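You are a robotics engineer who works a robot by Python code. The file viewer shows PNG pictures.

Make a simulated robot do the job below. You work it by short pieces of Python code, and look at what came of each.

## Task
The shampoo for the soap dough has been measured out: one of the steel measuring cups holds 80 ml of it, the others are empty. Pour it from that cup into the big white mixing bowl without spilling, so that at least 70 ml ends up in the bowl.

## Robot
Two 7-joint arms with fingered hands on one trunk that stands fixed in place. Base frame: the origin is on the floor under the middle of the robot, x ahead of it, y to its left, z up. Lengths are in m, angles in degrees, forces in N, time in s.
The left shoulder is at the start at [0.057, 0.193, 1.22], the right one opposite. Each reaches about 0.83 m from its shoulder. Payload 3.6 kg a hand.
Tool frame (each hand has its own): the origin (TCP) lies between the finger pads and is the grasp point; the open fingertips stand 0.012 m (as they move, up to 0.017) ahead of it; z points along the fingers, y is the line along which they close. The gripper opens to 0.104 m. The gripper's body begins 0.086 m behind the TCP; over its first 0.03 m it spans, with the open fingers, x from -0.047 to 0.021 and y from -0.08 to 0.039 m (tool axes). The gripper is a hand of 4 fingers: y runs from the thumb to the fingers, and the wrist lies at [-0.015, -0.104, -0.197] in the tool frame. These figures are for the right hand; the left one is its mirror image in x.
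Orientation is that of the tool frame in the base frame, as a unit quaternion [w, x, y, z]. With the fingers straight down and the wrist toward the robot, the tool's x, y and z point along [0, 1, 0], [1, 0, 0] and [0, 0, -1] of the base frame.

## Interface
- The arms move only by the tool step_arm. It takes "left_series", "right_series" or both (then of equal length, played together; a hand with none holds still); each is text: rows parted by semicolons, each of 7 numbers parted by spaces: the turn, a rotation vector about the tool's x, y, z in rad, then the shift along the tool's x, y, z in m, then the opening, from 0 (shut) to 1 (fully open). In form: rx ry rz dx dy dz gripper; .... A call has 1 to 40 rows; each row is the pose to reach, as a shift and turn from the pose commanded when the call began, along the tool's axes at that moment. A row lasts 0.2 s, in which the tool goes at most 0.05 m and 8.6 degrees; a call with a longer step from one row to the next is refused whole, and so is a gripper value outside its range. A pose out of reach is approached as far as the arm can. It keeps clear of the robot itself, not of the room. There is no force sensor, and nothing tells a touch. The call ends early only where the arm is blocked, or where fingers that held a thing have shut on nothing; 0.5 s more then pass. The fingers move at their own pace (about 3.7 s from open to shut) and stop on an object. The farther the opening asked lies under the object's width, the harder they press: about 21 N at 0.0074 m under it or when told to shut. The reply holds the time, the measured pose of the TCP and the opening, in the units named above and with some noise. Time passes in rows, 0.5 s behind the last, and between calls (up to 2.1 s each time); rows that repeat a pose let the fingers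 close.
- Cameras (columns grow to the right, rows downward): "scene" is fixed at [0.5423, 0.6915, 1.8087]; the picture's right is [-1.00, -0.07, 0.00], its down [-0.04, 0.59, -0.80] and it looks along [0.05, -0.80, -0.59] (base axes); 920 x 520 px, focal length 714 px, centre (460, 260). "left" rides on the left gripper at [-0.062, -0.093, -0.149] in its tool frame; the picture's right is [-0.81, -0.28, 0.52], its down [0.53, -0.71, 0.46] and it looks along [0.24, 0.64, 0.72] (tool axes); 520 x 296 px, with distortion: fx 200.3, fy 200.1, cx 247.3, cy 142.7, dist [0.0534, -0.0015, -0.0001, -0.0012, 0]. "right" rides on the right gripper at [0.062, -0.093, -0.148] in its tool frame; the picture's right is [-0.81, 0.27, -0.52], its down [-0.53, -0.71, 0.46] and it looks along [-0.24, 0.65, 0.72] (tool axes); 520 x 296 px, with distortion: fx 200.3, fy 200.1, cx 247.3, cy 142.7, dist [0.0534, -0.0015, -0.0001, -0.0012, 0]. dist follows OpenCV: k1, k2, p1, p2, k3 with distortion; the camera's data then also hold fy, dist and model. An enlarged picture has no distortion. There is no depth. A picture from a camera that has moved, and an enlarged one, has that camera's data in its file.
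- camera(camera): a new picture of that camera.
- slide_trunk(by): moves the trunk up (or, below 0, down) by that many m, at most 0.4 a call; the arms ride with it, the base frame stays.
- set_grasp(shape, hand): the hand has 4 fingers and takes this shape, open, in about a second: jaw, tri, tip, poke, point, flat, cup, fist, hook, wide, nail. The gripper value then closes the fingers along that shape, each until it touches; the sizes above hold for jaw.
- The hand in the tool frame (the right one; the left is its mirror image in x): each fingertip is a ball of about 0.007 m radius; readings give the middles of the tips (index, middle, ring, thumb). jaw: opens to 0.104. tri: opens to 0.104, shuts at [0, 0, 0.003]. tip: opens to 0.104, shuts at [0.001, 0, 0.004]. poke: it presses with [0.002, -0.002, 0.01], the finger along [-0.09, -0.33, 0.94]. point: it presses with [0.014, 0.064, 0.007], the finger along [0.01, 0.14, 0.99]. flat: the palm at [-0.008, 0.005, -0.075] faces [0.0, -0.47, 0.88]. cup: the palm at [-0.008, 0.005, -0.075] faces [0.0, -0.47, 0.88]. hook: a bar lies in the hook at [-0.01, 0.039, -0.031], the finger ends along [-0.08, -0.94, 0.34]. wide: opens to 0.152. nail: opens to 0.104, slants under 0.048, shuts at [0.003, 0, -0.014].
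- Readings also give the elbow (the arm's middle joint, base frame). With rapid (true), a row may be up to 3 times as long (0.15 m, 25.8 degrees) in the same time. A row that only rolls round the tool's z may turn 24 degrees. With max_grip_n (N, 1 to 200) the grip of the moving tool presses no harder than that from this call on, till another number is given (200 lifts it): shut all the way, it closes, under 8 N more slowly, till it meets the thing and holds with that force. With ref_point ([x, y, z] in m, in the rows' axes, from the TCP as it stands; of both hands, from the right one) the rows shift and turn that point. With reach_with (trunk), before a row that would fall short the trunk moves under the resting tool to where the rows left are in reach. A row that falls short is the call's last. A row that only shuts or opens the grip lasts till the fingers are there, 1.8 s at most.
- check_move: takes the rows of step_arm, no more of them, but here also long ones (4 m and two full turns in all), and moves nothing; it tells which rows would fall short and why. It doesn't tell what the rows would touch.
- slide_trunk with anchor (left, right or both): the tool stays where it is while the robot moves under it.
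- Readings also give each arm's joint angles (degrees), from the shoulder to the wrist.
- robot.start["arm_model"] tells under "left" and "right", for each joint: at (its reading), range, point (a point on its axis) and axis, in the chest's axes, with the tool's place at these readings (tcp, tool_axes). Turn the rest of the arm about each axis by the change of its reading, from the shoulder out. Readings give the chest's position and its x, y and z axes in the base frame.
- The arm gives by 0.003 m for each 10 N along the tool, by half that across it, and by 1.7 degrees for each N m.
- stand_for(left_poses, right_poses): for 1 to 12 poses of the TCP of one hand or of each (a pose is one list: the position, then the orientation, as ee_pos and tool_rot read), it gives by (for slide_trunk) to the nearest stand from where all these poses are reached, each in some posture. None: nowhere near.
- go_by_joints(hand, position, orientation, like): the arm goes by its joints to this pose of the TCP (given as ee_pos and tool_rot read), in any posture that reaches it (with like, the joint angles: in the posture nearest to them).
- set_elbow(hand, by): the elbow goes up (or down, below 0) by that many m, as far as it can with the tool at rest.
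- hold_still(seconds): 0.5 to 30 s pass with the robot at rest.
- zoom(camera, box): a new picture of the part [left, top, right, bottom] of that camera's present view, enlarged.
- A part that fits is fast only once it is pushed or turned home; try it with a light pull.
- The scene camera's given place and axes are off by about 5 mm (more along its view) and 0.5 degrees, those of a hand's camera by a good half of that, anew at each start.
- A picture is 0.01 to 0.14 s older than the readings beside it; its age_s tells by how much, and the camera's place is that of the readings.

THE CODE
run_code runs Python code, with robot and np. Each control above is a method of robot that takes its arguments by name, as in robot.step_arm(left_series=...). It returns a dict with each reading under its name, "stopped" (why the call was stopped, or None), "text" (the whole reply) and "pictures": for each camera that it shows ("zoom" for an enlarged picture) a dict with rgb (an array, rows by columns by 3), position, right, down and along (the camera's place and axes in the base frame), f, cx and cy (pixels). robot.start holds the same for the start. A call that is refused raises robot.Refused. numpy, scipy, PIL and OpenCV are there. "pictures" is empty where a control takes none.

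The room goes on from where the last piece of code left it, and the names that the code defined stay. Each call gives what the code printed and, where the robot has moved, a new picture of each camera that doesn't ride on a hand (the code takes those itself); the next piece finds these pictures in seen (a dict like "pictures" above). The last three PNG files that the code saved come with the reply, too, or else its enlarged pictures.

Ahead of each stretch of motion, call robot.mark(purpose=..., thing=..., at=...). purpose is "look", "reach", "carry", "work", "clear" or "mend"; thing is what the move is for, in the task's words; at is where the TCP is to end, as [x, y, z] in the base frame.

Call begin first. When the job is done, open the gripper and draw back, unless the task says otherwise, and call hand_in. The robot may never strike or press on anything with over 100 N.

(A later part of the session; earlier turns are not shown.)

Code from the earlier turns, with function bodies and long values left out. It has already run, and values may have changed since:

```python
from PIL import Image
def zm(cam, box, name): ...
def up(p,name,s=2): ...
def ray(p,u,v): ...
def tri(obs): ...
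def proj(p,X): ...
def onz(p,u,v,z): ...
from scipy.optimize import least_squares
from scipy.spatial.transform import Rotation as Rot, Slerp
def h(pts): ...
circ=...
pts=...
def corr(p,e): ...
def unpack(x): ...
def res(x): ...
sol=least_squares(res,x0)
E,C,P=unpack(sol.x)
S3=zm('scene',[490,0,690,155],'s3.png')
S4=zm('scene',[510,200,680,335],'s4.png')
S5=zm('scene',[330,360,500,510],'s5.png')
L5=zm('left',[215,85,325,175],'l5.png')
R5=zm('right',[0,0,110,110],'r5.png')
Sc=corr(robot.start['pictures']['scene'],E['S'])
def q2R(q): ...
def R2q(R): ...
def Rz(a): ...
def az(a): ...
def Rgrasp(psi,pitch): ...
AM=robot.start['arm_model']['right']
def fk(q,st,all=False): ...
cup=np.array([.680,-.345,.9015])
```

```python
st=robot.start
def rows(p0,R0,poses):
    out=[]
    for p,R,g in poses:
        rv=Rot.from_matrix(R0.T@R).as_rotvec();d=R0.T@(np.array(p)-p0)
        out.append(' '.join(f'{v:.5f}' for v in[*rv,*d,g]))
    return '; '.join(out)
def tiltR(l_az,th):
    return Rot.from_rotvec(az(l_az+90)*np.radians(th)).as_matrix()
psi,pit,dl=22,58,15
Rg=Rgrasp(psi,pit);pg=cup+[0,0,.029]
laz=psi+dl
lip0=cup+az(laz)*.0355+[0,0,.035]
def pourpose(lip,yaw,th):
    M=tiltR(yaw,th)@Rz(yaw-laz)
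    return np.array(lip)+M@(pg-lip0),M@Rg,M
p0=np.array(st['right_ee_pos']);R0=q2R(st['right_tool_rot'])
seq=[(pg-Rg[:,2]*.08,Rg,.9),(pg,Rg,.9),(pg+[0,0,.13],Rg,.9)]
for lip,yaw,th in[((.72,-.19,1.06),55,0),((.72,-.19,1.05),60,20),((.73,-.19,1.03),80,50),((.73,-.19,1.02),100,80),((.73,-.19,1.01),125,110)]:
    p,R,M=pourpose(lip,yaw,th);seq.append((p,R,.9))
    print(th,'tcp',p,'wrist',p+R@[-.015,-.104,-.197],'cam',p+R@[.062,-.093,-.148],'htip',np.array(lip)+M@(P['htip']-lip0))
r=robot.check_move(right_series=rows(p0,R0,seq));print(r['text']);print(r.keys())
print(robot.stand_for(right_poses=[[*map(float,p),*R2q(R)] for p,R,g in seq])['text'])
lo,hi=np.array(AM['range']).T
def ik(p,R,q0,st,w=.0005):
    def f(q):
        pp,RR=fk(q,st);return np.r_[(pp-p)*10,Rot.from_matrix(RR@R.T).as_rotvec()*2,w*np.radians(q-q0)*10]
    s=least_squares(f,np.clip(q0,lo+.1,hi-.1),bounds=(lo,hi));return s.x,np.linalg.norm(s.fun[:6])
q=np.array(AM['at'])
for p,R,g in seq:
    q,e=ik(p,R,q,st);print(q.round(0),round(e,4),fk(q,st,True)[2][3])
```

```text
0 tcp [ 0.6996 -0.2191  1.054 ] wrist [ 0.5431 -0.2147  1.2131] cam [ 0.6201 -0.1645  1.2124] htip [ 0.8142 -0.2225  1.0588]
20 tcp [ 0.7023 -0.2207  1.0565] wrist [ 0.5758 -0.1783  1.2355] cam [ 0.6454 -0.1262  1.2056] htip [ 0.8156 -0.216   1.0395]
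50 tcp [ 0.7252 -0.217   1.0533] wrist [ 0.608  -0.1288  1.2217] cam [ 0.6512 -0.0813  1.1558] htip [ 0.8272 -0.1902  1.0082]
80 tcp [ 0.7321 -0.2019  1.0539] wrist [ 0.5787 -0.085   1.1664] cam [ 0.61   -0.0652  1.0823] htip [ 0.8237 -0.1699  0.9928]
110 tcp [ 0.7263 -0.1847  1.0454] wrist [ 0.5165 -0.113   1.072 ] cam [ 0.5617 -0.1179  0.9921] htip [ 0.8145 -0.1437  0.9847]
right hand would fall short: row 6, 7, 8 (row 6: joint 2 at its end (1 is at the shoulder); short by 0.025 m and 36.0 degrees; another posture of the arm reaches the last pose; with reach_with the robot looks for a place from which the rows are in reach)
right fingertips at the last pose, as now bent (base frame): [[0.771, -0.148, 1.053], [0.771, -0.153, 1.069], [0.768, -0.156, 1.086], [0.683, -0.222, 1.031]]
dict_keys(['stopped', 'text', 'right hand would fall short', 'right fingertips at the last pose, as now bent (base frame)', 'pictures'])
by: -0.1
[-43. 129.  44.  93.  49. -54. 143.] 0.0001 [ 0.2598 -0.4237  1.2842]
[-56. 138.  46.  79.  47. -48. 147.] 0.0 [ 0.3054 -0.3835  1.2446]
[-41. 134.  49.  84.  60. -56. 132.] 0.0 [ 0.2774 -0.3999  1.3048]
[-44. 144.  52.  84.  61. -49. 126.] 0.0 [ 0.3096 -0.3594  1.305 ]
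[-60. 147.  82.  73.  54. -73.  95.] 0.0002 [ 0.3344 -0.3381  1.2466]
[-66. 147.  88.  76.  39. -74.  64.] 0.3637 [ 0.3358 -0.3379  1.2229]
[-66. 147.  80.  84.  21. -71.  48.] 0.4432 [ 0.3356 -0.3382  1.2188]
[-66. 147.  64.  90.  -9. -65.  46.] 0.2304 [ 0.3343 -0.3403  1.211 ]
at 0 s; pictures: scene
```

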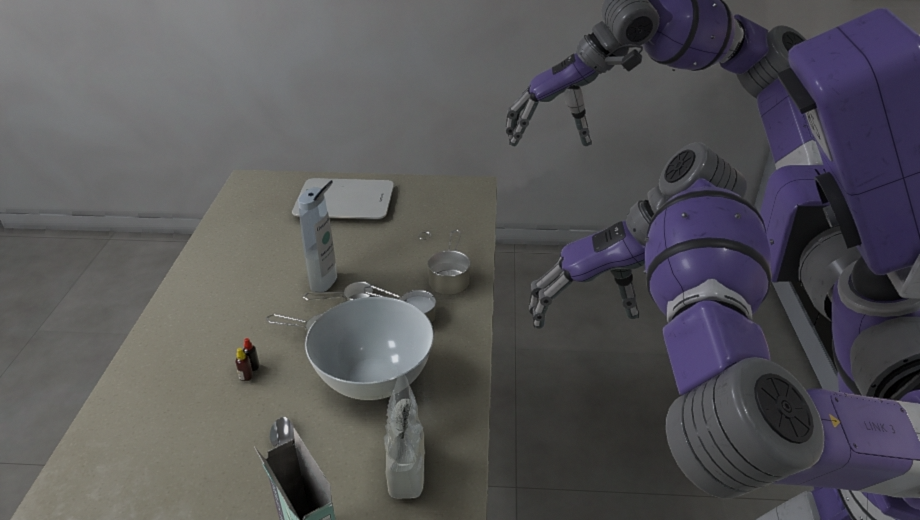

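```python
def onplane_tool(p,uv,p0,R0,x):
    o,d=ray(p,*uv);o=R0.T@(o-p0);d=R0.T@d;return o+d*(x-o[0])/d[0]
S3c=corr(S3,E['S']);S4c=corr(S4,E['S'])
for n,uv,x in[('itip',(205,478),.006),('idip',(219,457),.014),('ipip',(239,413),.017),('imcp',(270,324),.012),('mdip',(191,439),-.004),('mpip',(198,385),-.003),('ttip',(448,476),0),('tip',(441,445),.008),('tmcp',(422,380),.004),('tcmc',(403,295),.004)]:
    print(n,onplane_tool(S3c,uv,p0,R0,x))
pl=np.array(st['left_ee_pos']);Rl=q2R(st['left_tool_rot'])
for n,uv,x in[('rtip',(244,480),.028),('rdip',(245,452),.036),('rpip',(271,390),.039),('rmcp',(356,288),.035)]:
    print(n,onplane_tool(S4c,uv,pl,Rl,x))
def pourseq(dl,waz=182):
    global laz,lip0
    laz=psi+dl;lip0=cup+az(laz)*.0355+[0,0,.035];out=[]
    for th,z in[(0,1.045),(20,1.04),(50,1.03),(80,1.02),(110,1.015)]:
        p,R,M=pourpose((0,0,0),0,th);w=R@[-.015,-.104,-.197];yaw=(waz-np.degrees(np.arctan2(w[1],w[0])))%360
        p,R,M=pourpose((.715,-.18,z),yaw,th);out.append((p,R,.9));print(th,round(yaw),p,p+R@[-.015,-.104,-.197])
    return out
seq=[(pg-Rg[:,2]*.08,Rg,.9),(pg,Rg,.9),(pg+[0,0,.13],Rg,.9)]+pourseq(15)
for q0 in([90,30,-30,70,90,-40,90],[110,35,-60,70,90,-50,90],[80,20,0,70,0,-60,90],[110,35,-60,70,-90,50,-90],[130,40,-90,70,90,-50,90]):
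    q=np.array(q0,float);print(q0)
    for p,R,g in seq:
        q,e=ik(p,R,q,st);print('  ',q.round(0),round(e,4),fk(q,st,True)[2][3])
```

```text
itip [0.006  0.0561 0.0035]
idip [ 0.014   0.0501 -0.012 ]
ipip [ 0.017   0.0419 -0.0367]
imcp [ 0.012   0.0297 -0.0798]
mdip [-0.004   0.0636 -0.0123]
mpip [-0.003   0.0614 -0.0413]
ttip [ 0.     -0.0621  0.0021]
tip [ 0.008  -0.056  -0.0183]
tmcp [ 0.004  -0.0442 -0.0499]
tcmc [ 0.004  -0.0313 -0.0921]
rtip [0.028  0.0569 0.0019]
rdip [ 0.036   0.0581 -0.017 ]
rpip [ 0.039   0.052  -0.0452]
rmcp [ 0.035   0.0288 -0.0829]
0 59 [ 0.6965 -0.2103  1.039 ] [ 0.54   -0.2158  1.1981]
20 81 [ 0.7092 -0.2149  1.0465] [ 0.5758 -0.2196  1.2255]
50 119 [ 0.7283 -0.204   1.0533] [ 0.5817 -0.2091  1.2217]
80 139 [ 0.7242 -0.1879  1.0539] [ 0.5314 -0.1946  1.1664]
110 146 [ 0.7096 -0.1763  1.0504] [ 0.4881 -0.1841  1.077 ]
[90, 30, -30, 70, 90, -40, 90]
   [ 78.  54. -52.  93.  28. -78. 111.] 0.0 [ 0.2339 -0.4315  1.1195]
   [ 77.  44. -55.  79.  22. -69. 112.] 0.0 [ 0.2612 -0.3938  1.0923]
   [ 89.  46. -51.  84.  30. -83. 104.] 0.0 [ 0.2766 -0.4028  1.1413]
   [ 89.  38. -55.  85.  33. -74.  95.] 0.0 [ 0.3024 -0.3651  1.1267]
   [ 97.  34. -60.  73.  42. -72.  61.] 0.0 [ 0.324  -0.3466  1.159 ]
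   [102.  34. -68.  71.  47. -58.  16.] 0.0 [ 0.329  -0.3436  1.1754]
   [ 96.  41. -74.  87.  24. -44.   9.] 0.0 [ 0.3043 -0.3744  1.153 ]
   [ 80.  42. -69.  94. -24. -38.  19.] 0.0 [ 0.2745 -0.3796  1.0925]
[110, 35, -60, 70, 90, -50, 90]
   [ 95.  59. -76.  93.  35. -72. 121.] 0.0 [ 0.2378 -0.4441  1.1693]
   [ 91.  49. -79.  79.  30. -64. 123.] 0.0 [ 0.2713 -0.4073  1.139 ]
   [103.  51. -74.  84.  40. -77. 113.] 0.0 [ 0.2734 -0.418   1.1891]
   [102.  42. -76.  85.  42. -67. 105.] 0.0 [ 0.3038 -0.382   1.1766]
   [108.  37. -79.  73.  52. -65.  68.] 0.0 [ 0.323  -0.3589  1.2004]
   [112.  36. -87.  71.  55. -51.  23.] 0.0 [ 0.3287 -0.3506  1.2142]
   [106.  42. -89.  87.  24. -41.  20.] 0.0 [ 0.3085 -0.3785  1.19  ]
   [ 92.  44. -87.  94. -26. -42.  32.] 0.0 [ 0.2886 -0.3866  1.1342]
[80, 20, 0, 70, 0, -60, 90]
   [ 59.  27.  -6.  93.   3. -87.  79.] 0.0 [ 0.2449 -0.3308  1.0101]
   [ 60.  22. -10.  79.  -2. -74.  83.] 0.0 [ 0.2558 -0.3052  1.0049]
   [ 73.  24. -10.  84.   1. -91.  77.] 0.0 [ 0.2954 -0.3127  1.0546]
   [ 72.  17. -16.  85.   8. -84.  68.] 0.0 [ 0.3029 -0.2735  1.0422]
   [ 82.  19. -23.  73.  17. -83.  41.] 0.0 [ 0.3282 -0.2813  1.0883]
   [ 86.  22. -34.  71.  28. -70.  -1.] 0.0 [ 0.3307 -0.2965  1.1059]
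   [ 77.  31. -42.  87.  21. -52. -15.] 0.0 [ 0.2957 -0.3367  1.0755]
   [ 61.  30. -37.  94. -13. -31. -17.] 0.0 [ 0.2471 -0.3322  1.0131]
[110, 35, -60, 70, -90, 50, -90]
   [  95.   59.  -76.   94. -145.   72.  -59.] 0.0 [ 0.2377 -0.4442  1.1693]
   [  91.   49.  -79.   79. -150.   64.  -57.] 0.0 [ 0.2712 -0.4074  1.139 ]
   [ 103.   51.  -74.   84. -140.   77.  -67.] 0.0 [ 0.2733 -0.4181  1.1891]
   [ 102.   42.  -76.   85. -138.   67.  -75.] 0.0 [ 0.3038 -0.3821  1.1765]
   [ 108.   37.  -79.   73. -128.   65. -112.] 0.0 [ 0.3229 -0.359   1.2003]
   [ 112.   36.  -87.   71. -125.   51. -157.] 0.0 [ 0.3286 -0.3507  1.2142]
   [ 106.   42.  -89.   87. -156.   41. -160.] 0.0 [ 0.3085 -0.3786  1.19  ]
   [ 107.   45.  -92.   92. -164.   36. -172.] 0.636 [ 0.2988 -0.3912  1.1914]
[130, 40, -90, 70, 90, -50, 90]
   [ 115.   59. -104.   93.   42.  -65.  130.] 0.0 [ 0.2449 -0.4441  1.2188]
   [ 107.   48. -105.   79.   38.  -58.  134.] 0.0 [ 0.2849 -0.4063  1.1876]
   [ 120.   52. -100.   84.   49.  -69.  122.] 0.0 [ 0.2732 -0.4196  1.2401]
   [ 117.   43. -100.   85.   50.  -58.  114.] 0.0 [ 0.3063 -0.3836  1.2317]
   [ 120.   37. -101.   73.   62.  -56.   75.] 0.0 [ 0.3225 -0.3587  1.2474]
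   [ 123.   34. -108.   71.   63.  -42.   31.] 0.0 [ 0.3287 -0.3459  1.2586]
   [ 117.   41. -105.   87.   22.  -37.   33.] 0.0 [ 0.3129 -0.3749  1.2282]
   [ 105.   43. -104.   94.  -27.  -47.   45.] 0.0 [ 0.3024 -0.3836  1.1758]
at 0 s; pictures: none, as the robot has not moved
```

```python
ppre=pg-Rg[:,2]*.11
qpre,e=ik(ppre,Rg,np.array([88,58,-62,97,34,-78,115.]),st);print(ppre,qpre,e)
qa=np.array(AM['at'])
for s in np.linspace(0,1,11):
    p,R,ps=fk(qa+(qpre-qa)*s,st,True);print(round(s,1),p,R[:,2],ps[3],ps[5])
```

```text
[ 0.626  -0.3668  1.0238] [ 87.3725  60.0999 -61.9305  97.8457  34.4384 -77.9969 114.9973] 6.518510848368402e-07
0.0 [ 0.4544 -0.3708  1.2709] [ 0.0007 -0.001  -1.    ] [ 0.0898 -0.4662  1.3695] [ 0.3498 -0.3856  1.4681]
0.1 [ 0.453  -0.4216  1.2445] [ 0.0225  0.0775 -0.9967] [ 0.0767 -0.4811  1.3409] [ 0.3434 -0.4273  1.4395]
0.2 [ 0.4531 -0.4606  1.2107] [ 0.0543  0.1509 -0.987 ] [ 0.0701 -0.4924  1.31  ] [ 0.3416 -0.4592  1.4046]
0.3 [ 0.4573 -0.4866  1.1722] [ 0.0921  0.2126 -0.9728] [ 0.0705 -0.5001  1.2782] [ 0.3456 -0.4797  1.3658]
0.4 [ 0.4671 -0.4995  1.1322] [ 0.133   0.2585 -0.9568] [ 0.0778 -0.504   1.2473] [ 0.3559 -0.488   1.326 ]
0.5 [ 0.483  -0.4999  1.0942] [ 0.1756  0.2869 -0.9417] [ 0.0917 -0.5039  1.2189] [ 0.3721 -0.4839  1.2878]
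0.6 [ 0.5048 -0.4891  1.0614] [ 0.2208  0.2972 -0.9289] [ 0.1114 -0.5001  1.1943] [ 0.3928 -0.4678  1.2539]
0.7 [ 0.5315 -0.4686  1.0364] [ 0.2713  0.2904 -0.9176] [ 0.1359 -0.4925  1.1748] [ 0.4161 -0.4408  1.2259]
0.8 [ 0.5618 -0.4404  1.0211] [ 0.3311  0.2687 -0.9045] [ 0.1639 -0.4815  1.1615] [ 0.4395 -0.4047  1.2049]
0.9 [ 0.5939 -0.4061  1.0167] [ 0.4038  0.236  -0.8839] [ 0.1938 -0.4672  1.1548] [ 0.4608 -0.3615  1.1909]
1.0 [ 0.626  -0.3668  1.0238] [ 0.4913  0.1985 -0.848 ] [ 0.2243 -0.45    1.1551] [ 0.4781 -0.3138  1.1831]
at 0 s; pictures: none, as the robot has not moved
```

```python
ppre=pg-Rg[:,2]*.115
robot.mark(purpose='reach',thing='steel measuring cup with the shampoo',at=[float(v) for v in pg])
st=robot.go_by_joints(hand='right',position=[float(v) for v in ppre],orientation=R2q(Rg),like=[float(v) for v in qpre])
print(st['text'])
A0=robot.camera(camera='right')['pictures']['right'];up(A0,'a0.png')
uv=proj(A0,cup+[0.02,0,.02])[0];print(uv)
A1=zm('right',[int(uv[0]-55),int(uv[1]-50),int(uv[0]+65),int(uv[1]+50)],'a1.png');up(A1,'a1.png')
```

```text
t: 2.9
left_ee_pos: [0.4215, -0.0062, 1.2159]
left_tool_rot: [0.0, 0.706, 0.708, 0.0]
left_gripper_width: 0.104
left_shape: jaw
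left_fingertips: [[-0.0061, 0.0584, 0.0028], [0.0109, 0.0591, 0.0041], [0.028, 0.0603, 0.0001], [0.0002, -0.0586, 0.0026]]
left_joint angles: [135.8, 23.2, -75.3, 115.3, 81.7, -103.6, 89.6]
left_elbow: [0.3307, 0.2887, 1.3437]
right_ee_pos: [0.6232, -0.3686, 1.0269]
right_tool_rot: [-0.051, 0.944, 0.183, 0.27]
right_gripper_width: 0.1039
right_shape: jaw
right_fingertips: [[0.006, 0.0582, 0.0033], [-0.011, 0.0593, 0.0041], [-0.0284, 0.0593, 0.0], [-0.0005, -0.0588, 0.0015]]
right_joint angles: [85.9, 59.9, -59.6, 98.1, 34.0, -79.0, 114.0]
right_elbow: [0.2196, -0.4497, 1.1519]
trunk travel left (down, up): [-0.449, 0.087]
chest position: [0.0381, 0.0008, 1.2293]
chest axes: [[0.9194, 0.0001, -0.3933], [-0.0001, 1.0, 0.0001], [0.3933, -0.0001, 0.9194]]
[191.5096 202.8436]
a1.png (295, 520, 3) {'position': array([ 0.5648, -0.2913,  1.1857]), 'right': array([-0.7899, -0.6132,  0.0121]), 'down': array([-0.4619,  0.5817, -0.6696]), 'along': array([ 0.4036, -0.5344, -0.7426]), 'f': 600.2, 'cx': 410.8, 'cy': -27.6, 'age_s': 0.036}
at 3 s; pictures: scene, a0.png, a1.png
```

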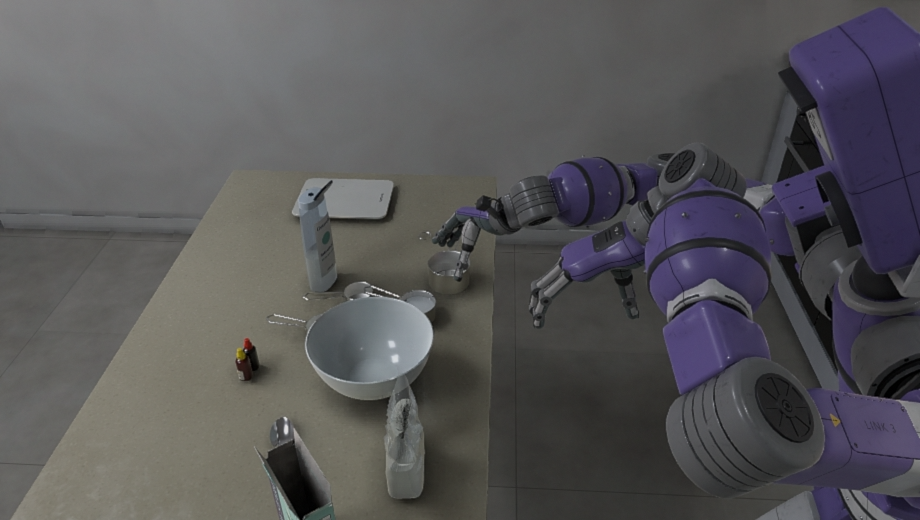

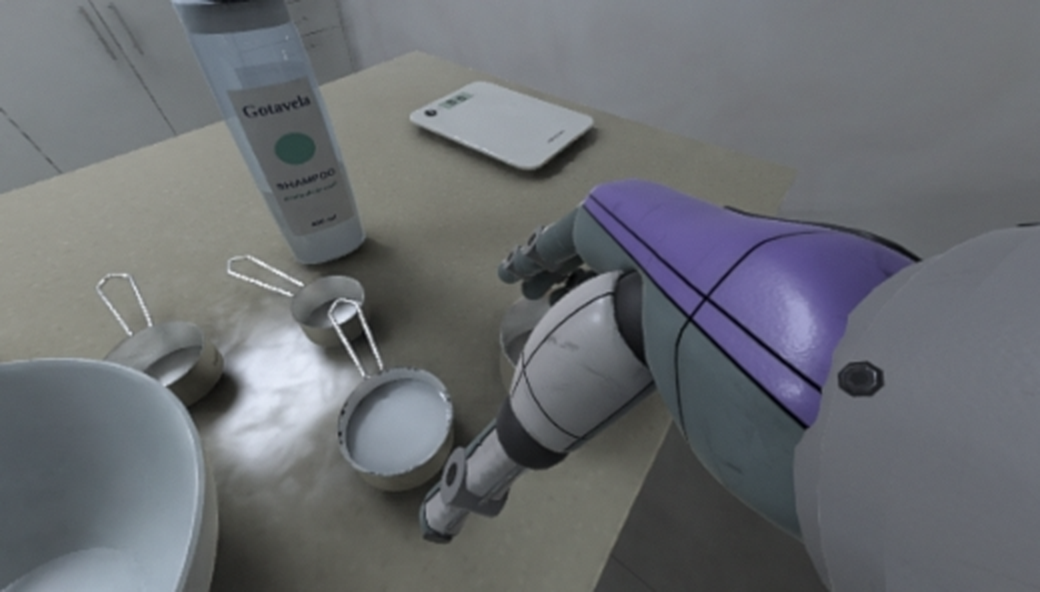

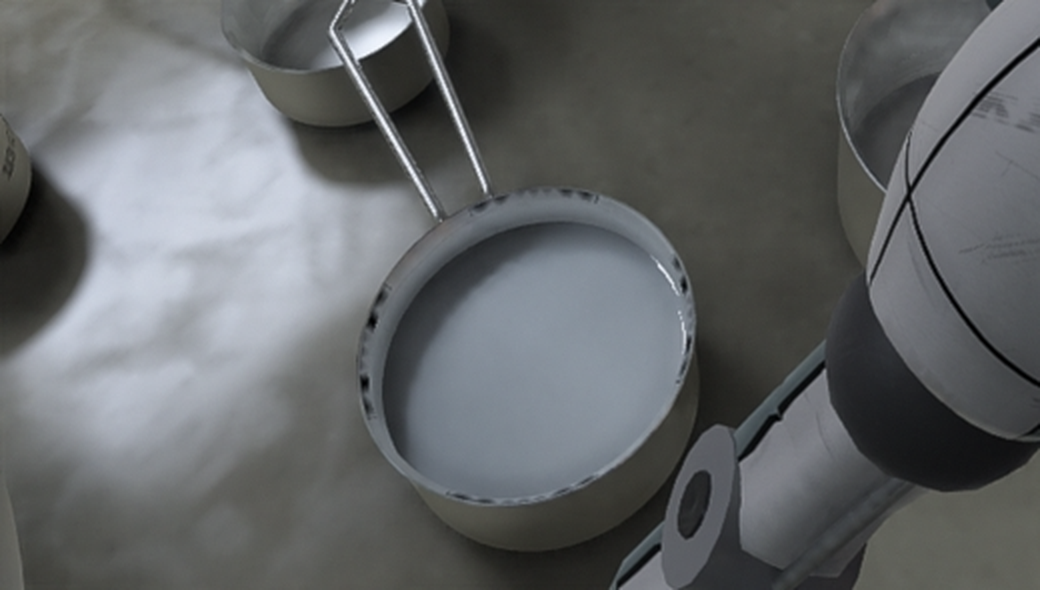

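```python
A2=zm('right',[40,115,200,215],'a2.png');up(A2,'a2.png')
S6=zm('scene',[385,205,505,325],'s6.png')
L6=zm('left',[370,0,520,110],'l6.png');up(L6,'l6.png')
```

```text
a2.png (295, 520, 3) {'position': array([ 0.5648, -0.2913,  1.1857]), 'right': array([-0.7899, -0.6132,  0.0121]), 'down': array([-0.4619,  0.5817, -0.6696]), 'along': array([ 0.4036, -0.5344, -0.7426]), 'f': 595.8, 'cx': 621.9, 'cy': 82.1, 'age_s': 0.036}
s6.png (520, 920, 3) {'position': array([0.5423, 0.6915, 1.8087]), 'right': array([-0.9978, -0.0657,  0.    ]), 'down': array([-0.039 ,  0.5922, -0.8049]), 'along': array([ 0.0529, -0.8031, -0.5935]), 'f': 3095.5, 'cx': 525.0, 'cy': 238.3, 'age_s': 0.029}
l6.png (295, 520, 3) {'position': array([ 0.3277, -0.0677,  1.364 ]), 'right': array([-0.2748, -0.8115, -0.5155]), 'down': array([-0.7139,  0.5314, -0.456 ]), 'along': array([ 0.6441,  0.2428, -0.7254]), 'f': 553.2, 'cx': -213.9, 'cy': 378.7, 'age_s': 0.033}
at 3 s; pictures: a2.png, s6.png, l6.png
```

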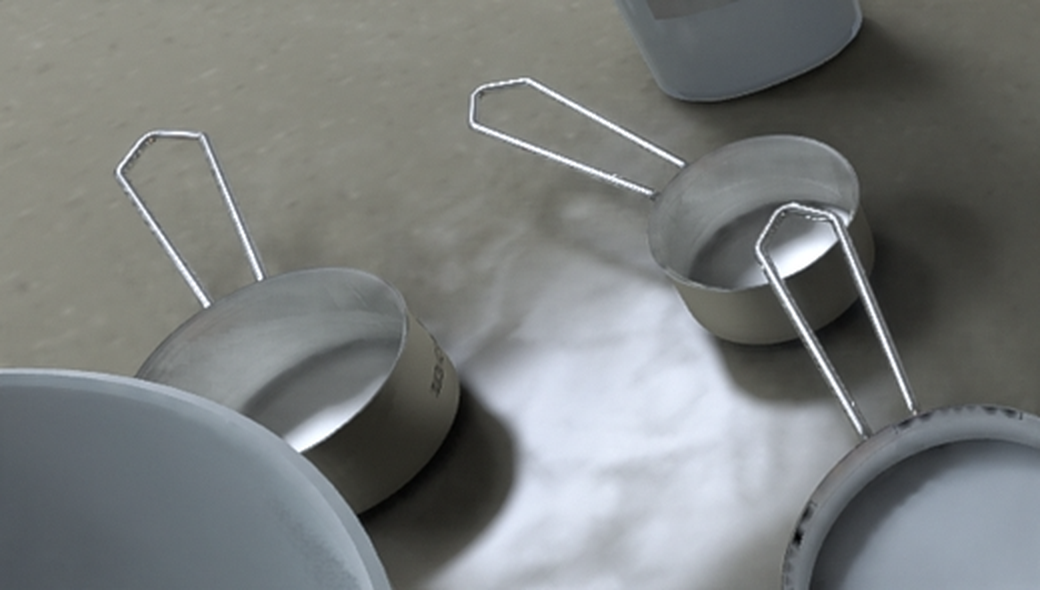

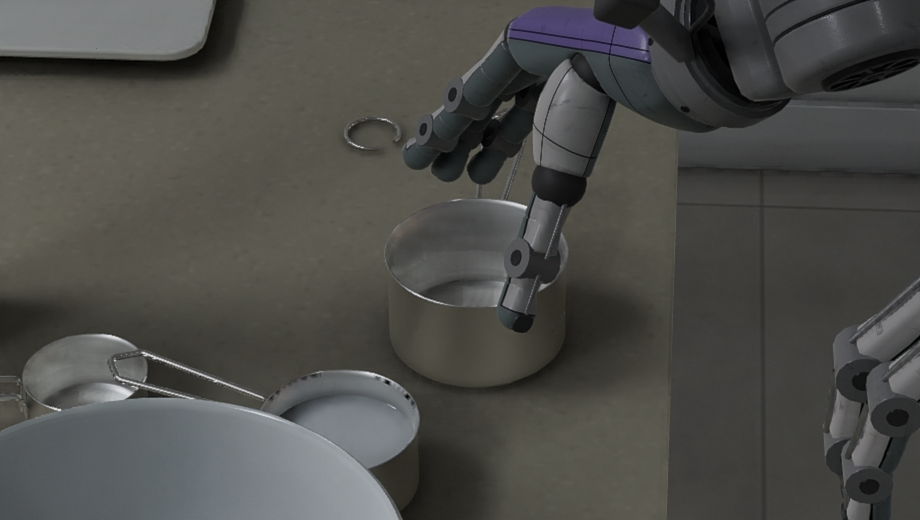

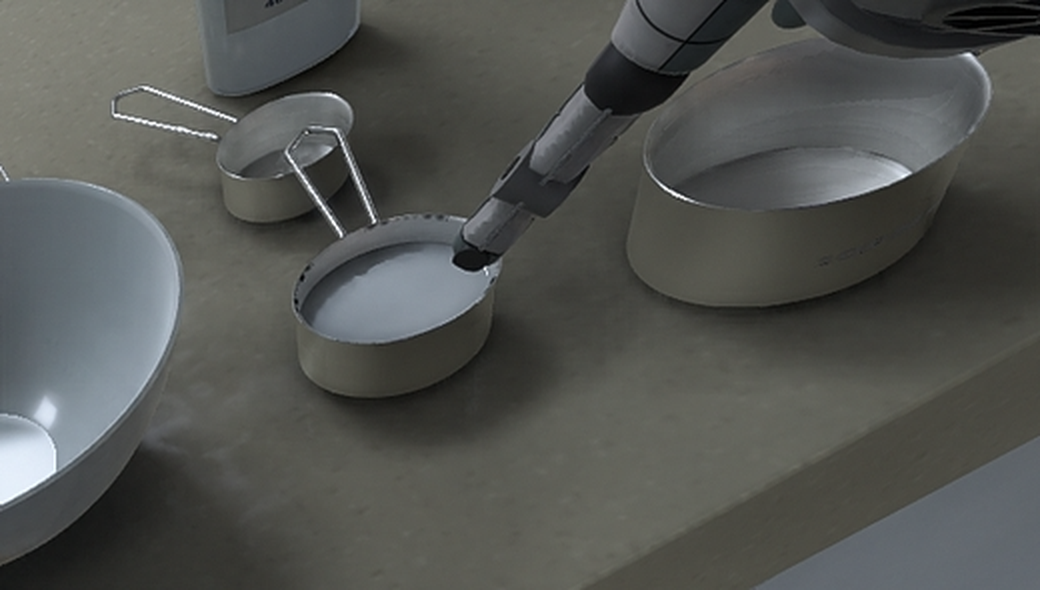

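```python
def corr(p,e):
    B=np.stack([p['right'],p['down'],p['along']],1)
    R=Rot.from_rotvec(B@e[3:]).as_matrix();q=dict(p)
    q['position']=np.array(p['position'])+B@e[:3]
    for k in('right','down','along'): q[k]=R@np.array(p[k])
    return q
circ['cup'].append(('R',A1,h([(356,375),(365,320),(395,265),(440,222),(490,197),(550,187),(605,195),(655,225),(685,270),(697,330),(686,385),(655,435),(610,475),(560,497),(500,506),(445,497),(400,472),(368,428)])))
circ['cupbase'].append(('R',A1,h([(440,521),(480,543),(530,551),(580,542),(630,518),(665,485),(692,430),(701,385)])))
circ['big'].append(('R',A1,h([(875,3),(847,40),(836,90),(846,140),(880,190)])))
circ['big'].append(('L',L6,h([(643,155),(655,120),(660,188),(700,204),(760,210),(830,202),(900,179),(960,143),(990,100),(985,68)])))
circ['small'].append(('R',A2,h([(647,230),(660,192),(700,157),(770,135),(820,142),(852,168),(860,200),(660,268),(690,286),(730,292),(810,263)])))
circ['bowl'].append(('R',A2,h([(10,369),(80,370),(150,381),(240,413),(310,462),(360,522),(388,583)])))
pts['htip'].append(('R',A2,h([(786,207)])[0]));pts['hL'].append(('R',A2,h([(759,251)])[0]));pts['hR'].append(('R',A2,h([(833,215)])[0]))
pts['stip'].append(('R',A2,h([(475,92)])[0]));pts['mtip'].append(('R',A2,h([(150,135)])[0]))
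pc=np.array(st['right_ee_pos']);Rc=q2R(st['right_tool_rot']);ft=[pc+Rc@np.array(f) for f in st['right_fingertips']]
known=[('S',S6,(418,155),ft[0]),('S',S6,(447,166),ft[1]),('S',S6,(483,169),ft[2]),('S',S6,(515,316),ft[3]),
 ('L',L6,h([(477,245)])[0],ft[3]),('R',A0,h([(441,519)])[0],ft[3]),('R',A0,h([(511,270)])[0],ft[0]),
 ('S',S3,(205,476),p0+R0@np.array(robot.start['right_fingertips'][0])),('S',S3,(447,474),p0+R0@np.array(robot.start['right_fingertips'][3]))]
def res2(x):
    E,_,_=unpack(x);r=list(res(x))
    for c,p,uv,X in known:
        o,d=ray(corr(p,E[c]),*uv);r+=list(np.cross(X-o,d)/.0012)
    return np.array(r)
x1=sol.x.copy();x1[:18]=0
for f in(res,res2):
    s2=least_squares(f,x1);E,C,P=unpack(s2.x);print(np.sqrt(np.mean(s2.fun**2)),'sd',np.sqrt(np.diag(np.linalg.inv(s2.jac.T@s2.jac)))[18:22])
    for d in(E,C,P):
        for k,v in d.items():print(k,v)
print(s2.fun[-27:].reshape(-1,3))
A1c=corr(A1,E['R'])
print('wires',[onz(A1c,*uv,P['hL'][2])-np.r_[C['cup'][:2],0] for uv in h([(439,216),(487,192)])])
for z in(.921,.923,.925,.927): print(z,[np.hypot(*(onz(A1c,*uv,z)[:2]-C['cup'][:2])).round(4) for uv in h([(383,385),(420,290),(500,233),(570,222),(640,246)])])
```

```text
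0.44202570867025315 sd [0.0011 0.0007 0.0022 0.0001]
S [0.0047 0.0027 0.0004 0.0013 0.0052 0.0072]
L [ 0.0012 -0.0044 -0.0011 -0.0036 -0.0018 -0.0006]
R [-0.0003 -0.0021  0.0008  0.003   0.006   0.0019]
cup [ 0.681  -0.3452  0.9394  0.0355]
bowl [ 0.7379 -0.1715  1.0056  0.1052]
big [ 0.6283 -0.4546  0.9526  0.0425]
small [ 0.7997 -0.3808  0.933   0.028 ]
cupbase [ 0.681  -0.3452  0.9057  0.0346]
htip [ 0.7887 -0.3841  0.9381]
hL [ 0.7826 -0.3711  0.9373]
hR [ 0.7756 -0.3905  0.9378]
yel [ 0.9574 -0.1675  0.9741]
red [ 0.9524 -0.1921  0.9738]
stip [ 0.903  -0.358   0.9323]
mtip [ 0.9554 -0.2916  0.9349]
0.4729625134516915 sd [0.0005 0.0005 0.0008 0.0001]
S [0.0044 0.0034 0.0045 0.0008 0.0049 0.0064]
L [ 0.0037 -0.0051  0.0006 -0.005  -0.0023 -0.0007]
R [ 0.     -0.0013  0.004   0.0024  0.0044  0.0013]
cup [ 0.6815 -0.3461  0.9371  0.0354]
bowl [ 0.7382 -0.1726  1.0032  0.105 ]
big [ 0.6289 -0.4554  0.9502  0.0424]
small [ 0.8    -0.3816  0.9306  0.028 ]
cupbase [ 0.6815 -0.3461  0.9034  0.0345]
htip [ 0.789  -0.3848  0.9357]
hL [ 0.783  -0.3719  0.9349]
hR [ 0.776  -0.3912  0.9354]
yel [ 0.9575 -0.1684  0.9715]
red [ 0.9525 -0.193   0.9713]
stip [ 0.9031 -0.3587  0.9298]
mtip [ 0.9554 -0.2923  0.9325]
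[[-0.6055  0.0136 -0.1079]
 [-0.5017 -0.2051  0.227 ]
 [-0.6704 -0.3395  0.4096]
 [ 1.2477 -0.1598  0.3082]
 [ 1.2174  0.0462  0.9406]
 [ 1.6849  0.4003  0.3187]
 [-1.4073 -0.3838 -0.4501]
 [-0.4989  0.0231 -0.0216]
 [ 0.0011  0.0986 -0.1961]]
wires [array([ 0.038 , -0.007 ,  0.9349]), array([ 0.0341, -0.0181,  0.9349])]
0.921 [np.float64(0.0344), np.float64(0.0354), np.float64(0.0355), np.float64(0.0353), np.float64(0.0347)]
0.923 [np.float64(0.0338), np.float64(0.0343), np.float64(0.0342), np.float64(0.0342), np.float64(0.034)]
0.925 [np.float64(0.0333), np.float64(0.0333), np.float64(0.033), np.float64(0.0331), np.float64(0.0333)]
0.927 [np.float64(0.0327), np.float64(0.0322), np.float64(0.0318), np.float64(0.032), np.float64(0.0326)]
at 3 s; pictures: none, as the robot has not moved
```

```python
st=robot.set_grasp(shape='tri',hand='right')
for k in st:
    if k.startswith('right'):print(k,st[k])
S7=zm('scene',[415,190,515,290],'s7.png')
A3=robot.camera(camera='right')['pictures']['right'];up(A3,'a3.png')
```

```text
right_ee_pos [0.6235, -0.3686, 1.0274]
right_tool_rot [-0.052, 0.944, 0.182, 0.27]
right_gripper_width 0.1016
right_shape tri
right_fingertips [[0.0079, 0.0583, 0.0022], [-0.0086, 0.0586, 0.0032], [-0.0256, -0.0078, -0.0506], [-0.0005, -0.0588, 0.0015]]
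right_joint angles [85.9, 59.9, -59.5, 98.0, 34.1, -79.0, 113.9]
right_elbow [0.2196, -0.4497, 1.1519]
s7.png (520, 920, 3) {'position': array([0.5423, 0.6915, 1.8087]), 'right': array([-0.9978, -0.0657,  0.    ]), 'down': array([-0.039 ,  0.5922, -0.8049]), 'along': array([ 0.0529, -0.8031, -0.5935]), 'f': 3714.6, 'cx': 434.0, 'cy': 364.0, 'age_s': 0.032}
at 4 s; pictures: scene, s7.png, a3.png
```

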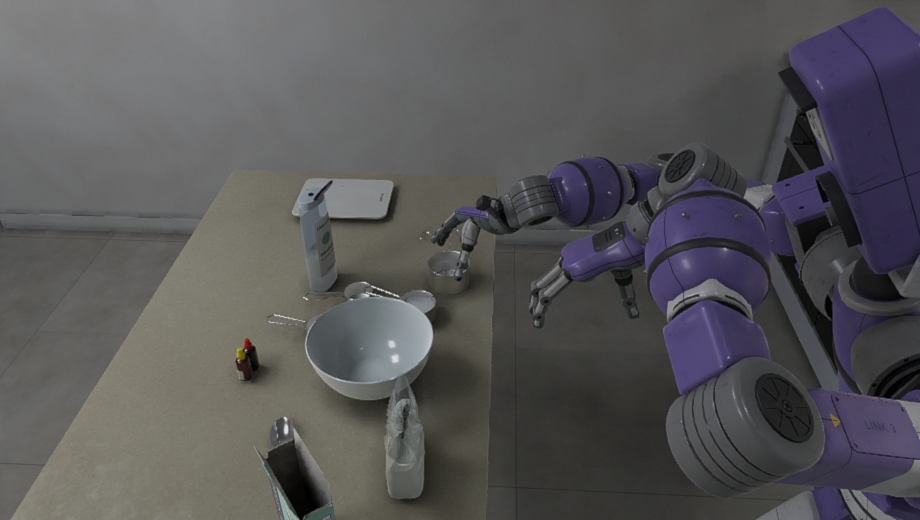

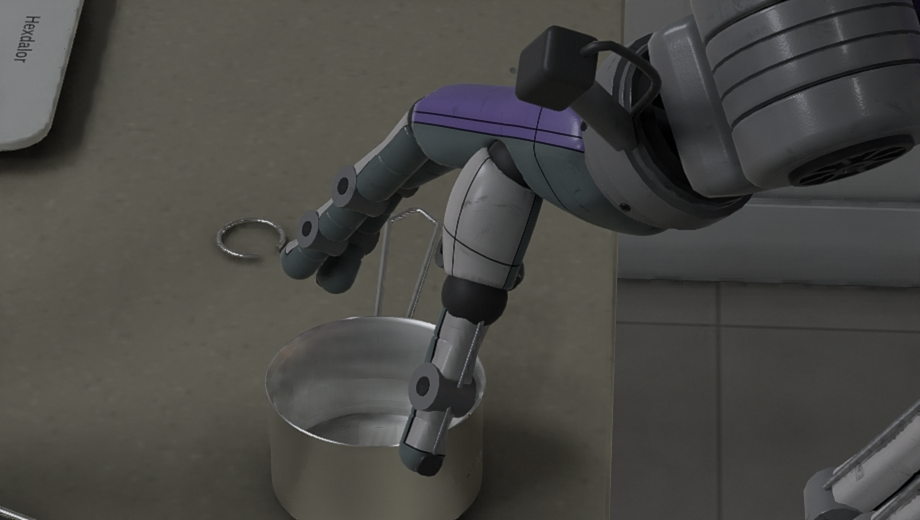

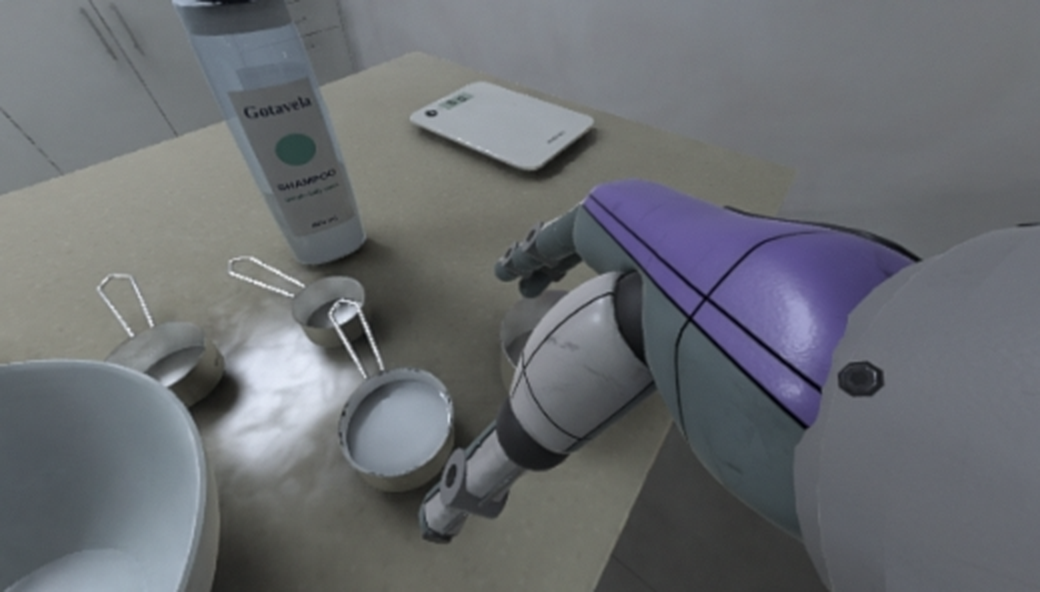

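```python
pc=np.array(st['right_ee_pos']);Rc=q2R(st['right_tool_rot'])
S7c=corr(S7,E['S'])
print(proj(S7c,[pc+Rc@np.array(f) for f in st['right_fingertips']]))
for uv in[(455,252),(503,272)]:
    for x in(-.028,-.033,-.038): print(uv,onplane_tool(S7c,uv,pc,Rc,x))
S8=zm('scene',[435,215,490,265],'s8.png')
im=Image.fromarray((255*(S8['rgb']/255.)**.6).astype(np.uint8));im.save('s8.png')
L7=robot.camera(camera='left')['pictures']['left'];up(L7,'l7.png')
L8=zm('left',[440,0,520,40],'l8.png');up(L8,'l8.png')
```

```text
[[301.6123 261.315 ]
 [337.084  275.5735]
 [508.1629 270.3369]
 [422.1712 451.6252]]
(455, 252) [-0.028   0.0301 -0.0338]
(455, 252) [-0.033   0.0375 -0.0305]
(455, 252) [-0.038   0.0449 -0.0273]
(503, 272) [-0.028  -0.0022 -0.0468]
(503, 272) [-0.033   0.0049 -0.0437]
(503, 272) [-0.038   0.0121 -0.0405]
s8.png (520, 920, 3) {'position': array([0.5423, 0.6915, 1.8087]), 'right': array([-0.9978, -0.0657,  0.    ]), 'down': array([-0.039 ,  0.5922, -0.8049]), 'along': array([ 0.0529, -0.8031, -0.5935]), 'f': 7429.2, 'cx': 434.0, 'cy': 468.0, 'age_s': 0.032}
l8.png (295, 520, 3) {'position': array([ 0.3277, -0.0676,  1.3642]), 'right': array([-0.2748, -0.8116, -0.5154]), 'down': array([-0.7139,  0.5313, -0.4562]), 'along': array([ 0.6441,  0.2426, -0.7254]), 'f': 1484.4, 'cx': -1343.0, 'cy': 995.2, 'age_s': 0.036}
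at 4 s; pictures: s8.png, l7.png, l8.png
```

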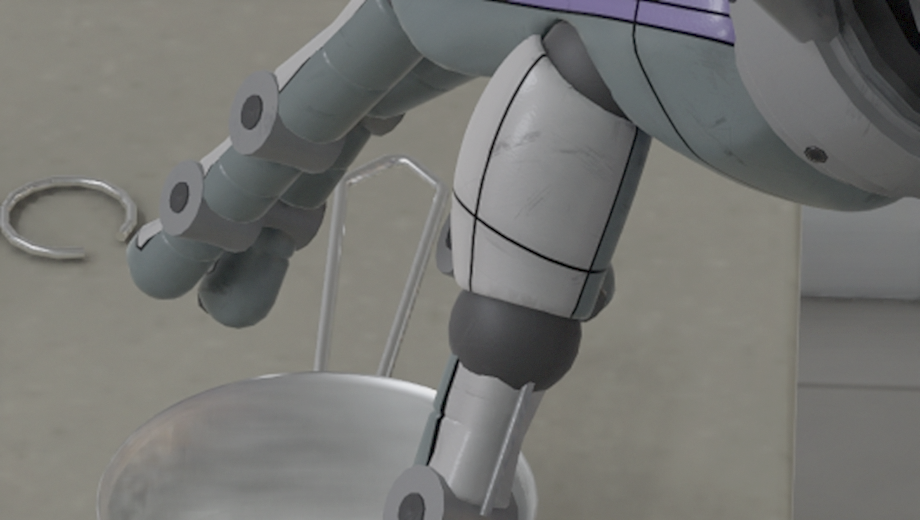

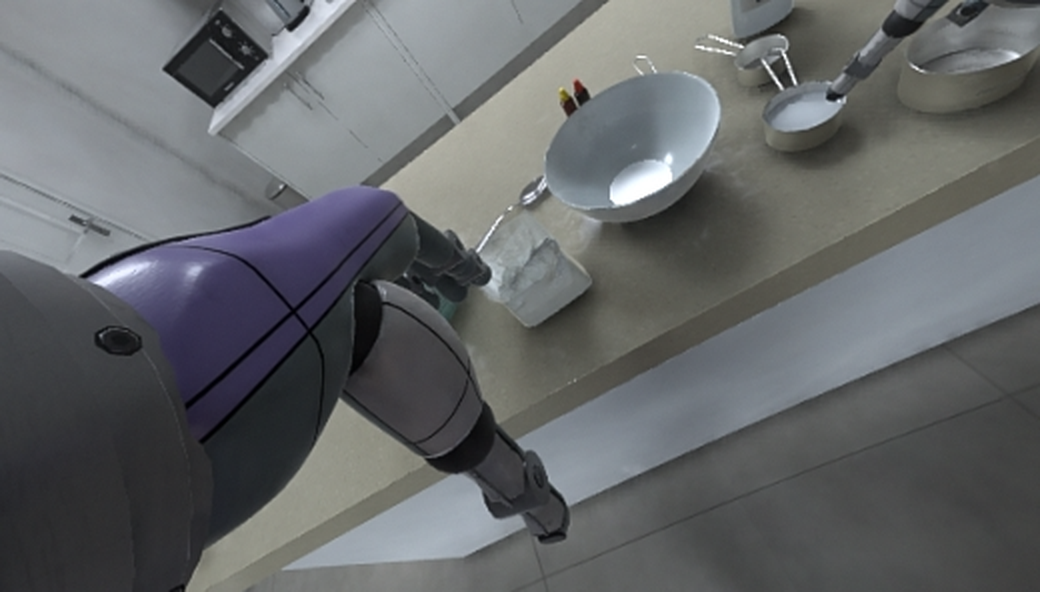

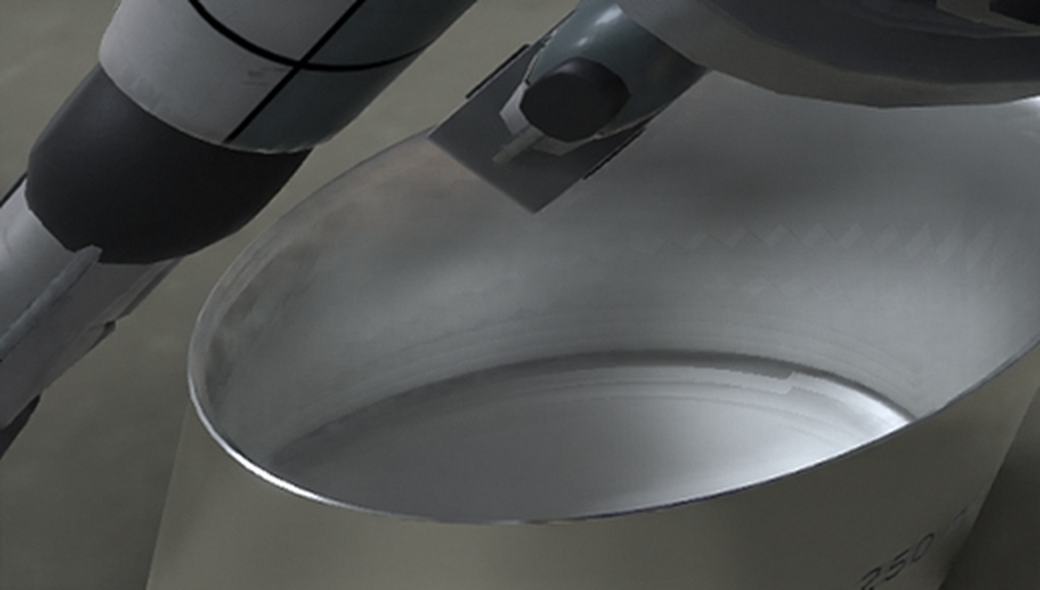

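```python
cup=np.array([.6813,-.3458,.902]);psi,pit=25,55
Rg=Rgrasp(psi,pit);pg=cup-az(psi)*.003+[0,0,.027]
def ease(s): return s*s*(3-2*s)
def slerp(Ra,Rb,s): return Ra@Rot.from_rotvec(Rot.from_matrix(Ra.T@Rb).as_rotvec()*s).as_matrix()
def bez(Ps,s):
    Ps=[np.array(p,float) for p in Ps]
    while len(Ps)>1: Ps=[a+(b-a)*s for a,b in zip(Ps,Ps[1:])]
    return Ps[0]
cmd=[ppre.copy(),Rgrasp(22,58)]
def go(poses,**kw):
    global st
    st=robot.step_arm(right_series=rows(cmd[0],cmd[1],poses),**kw)
    cmd[0],cmd[1]=np.array(poses[-1][0]),poses[-1][1]
    print('stopped',st['stopped'],'t',st['t'])
    for k in st:
        if k.startswith('right'):print(k,st[k])
    print('err',np.array(st['right_ee_pos'])-cmd[0],np.degrees(Rot.from_matrix(q2R(st['right_tool_rot'])@cmd[1].T).as_rotvec()))
N=9
poses=[(bez([cmd[0],pg+[-.004,-.002,.075],pg],ease(i/N)),slerp(cmd[1],Rg,ease(min(1,i/5))),.88) for i in range(1,N+1)]
print(robot.check_move(right_series=rows(cmd[0],cmd[1],poses))['text'])
robot.mark(purpose='reach',thing='steel measuring cup with the shampoo',at=[float(v) for v in pg])
go(poses)
B1=zm('right',[170,105,300,235],'b1.png');up(B1,'b1.png')
B2=zm('left',[360,5,480,90],'b2.png');up(B2,'b2.png')
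B3=zm('scene',[365,245,485,330],'b3.png')
```

```text
every row is in reach
right fingertips at the last pose, as now bent (base frame): [[0.711, -0.396, 0.931], [0.699, -0.403, 0.921], [0.63, -0.361, 0.956], [0.655, -0.293, 0.927]]
stopped None t 6.0
right_ee_pos [0.6781, -0.3468, 0.9291]
right_tool_rot [-0.066, 0.931, 0.206, 0.292]
right_gripper_width 0.0902
right_shape tri
right_fingertips [[0.009, 0.0525, 0.0037], [-0.0092, 0.0526, 0.004], [-0.0252, -0.0067, -0.0563], [-0.0006, -0.0525, 0.0034]]
right_joint angles [79.7, 48.7, -62.8, 80.1, 24.8, -61.8, 116.3]
right_elbow [0.2497, -0.4096, 1.1092]
right joints allow a turn about the tool's z of [80.0, -120.0]
err [-0.0005  0.0003  0.0001] [0.0754 0.1896 0.0001]
b1.png (295, 520, 3) {'position': array([ 0.6093, -0.2779,  1.0863]), 'right': array([-0.7526, -0.6572, -0.0419]), 'down': array([-0.4623,  0.5726, -0.677 ]), 'along': array([ 0.469 , -0.4902, -0.7347]), 'f': 458.6, 'cx': 287.4, 'cy': 86.1, 'age_s': 0.047}
b2.png (295, 520, 3) {'position': array([ 0.3277, -0.0676,  1.3642]), 'right': array([-0.2749, -0.8116, -0.5154]), 'down': array([-0.7138,  0.5314, -0.4562]), 'along': array([ 0.6442,  0.2426, -0.7254]), 'f': 710.0, 'cx': -321.7, 'cy': 471.0, 'age_s': 0.044}
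b3.png (520, 920, 3) {'position': array([0.5423, 0.6915, 1.8087]), 'right': array([-0.9978, -0.0657,  0.    ]), 'down': array([-0.039 ,  0.5922, -0.8049]), 'along': array([ 0.0529, -0.8031, -0.5935]), 'f': 4370.1, 'cx': 674.1, 'cy': 91.8, 'age_s': 0.04}
at 6 s; pictures: scene, b1.png, b2.png, b3.png
```

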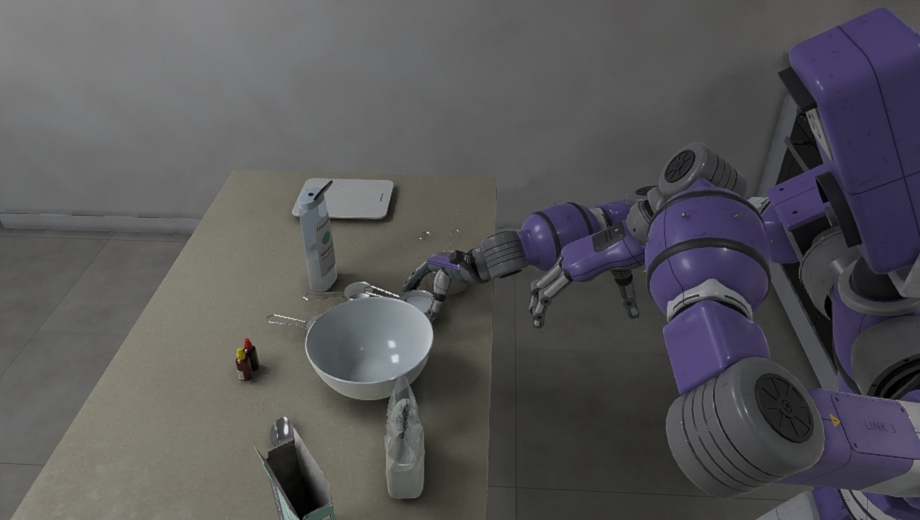

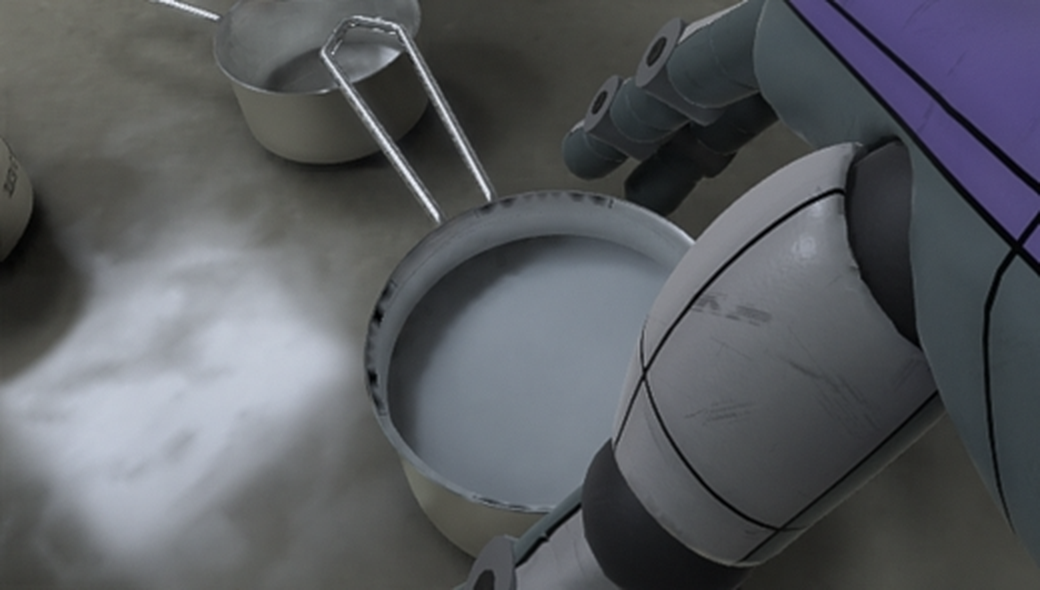

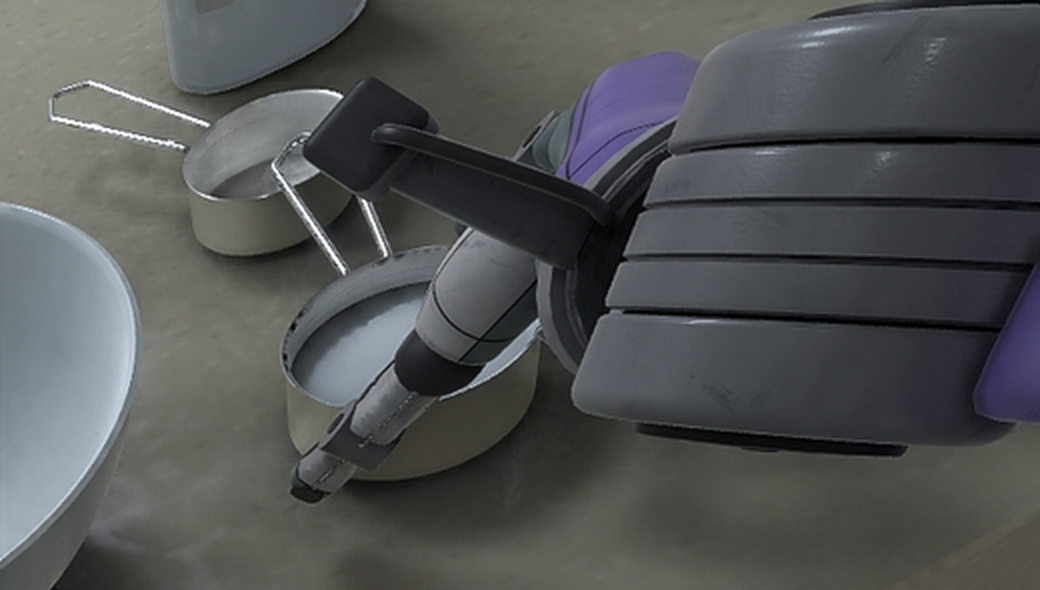

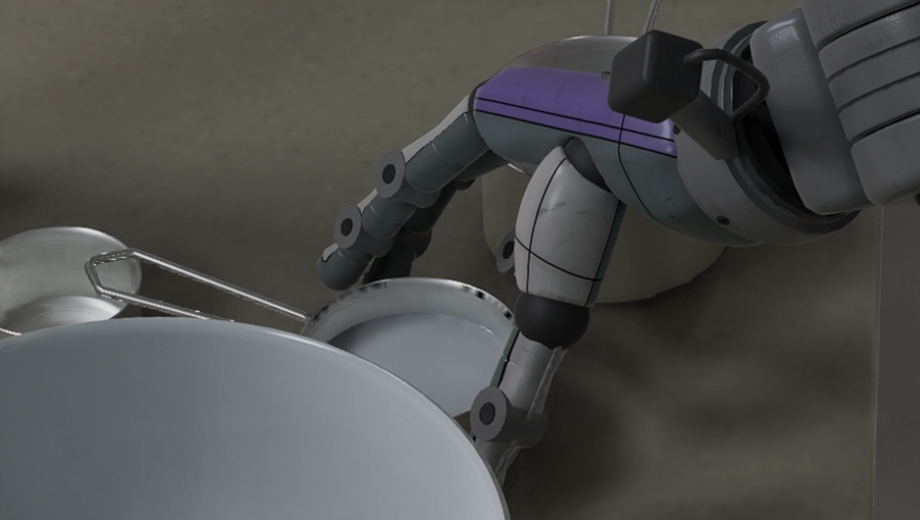

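```python
rimB1=h([(364,360),(375,305),(405,255),(445,220),(495,199),(550,190),(610,196),(660,214),(690,238),(372,405),(395,450),(430,483),(480,505),(540,513)])
def fitcup(p,rim,hpts,c0,M0,cam='R'):
    q=corr(p,E[cam]);rel={k:P[k]-C['cup'][:3] for k in('htip','hL','hR')}
    def f(x):
        c=x[:3];M=Rot.from_rotvec(x[3:]).as_matrix()@M0;n=M[:,2];r=[]
        for uv in rim:
            o,d=ray(q,*uv);X=o+d*((c-o)@n)/(d@n);r.append(np.linalg.norm(X-c)-.0354)
        for k,uv in hpts.items():
            o,d=ray(q,*uv);r+=list(np.cross(c+M@rel[k]-o,d))
        return np.array(r)*1000
    s=least_squares(f,np.r_[c0,0,0,0]);print('rim centre',s.x[:3],'rot',np.degrees(s.x[3:]),'rms',np.sqrt(np.mean(s.fun**2)));return s.x[:3],Rot.from_rotvec(s.x[3:]).as_matrix()@M0
cB,MB=fitcup(B1,rimB1,dict(zip(('htip','hL','hR'),h([(352,21),(326,53),(401,29)]))),C['cup'][:3],np.eye(3))
```

```text
rim centre [ 0.6825 -0.3463  0.9374] rot [ 0.1889  0.3844 -0.3319] rms 0.2761855343074339
at 6 s; pictures: none, as the robot has not moved
```

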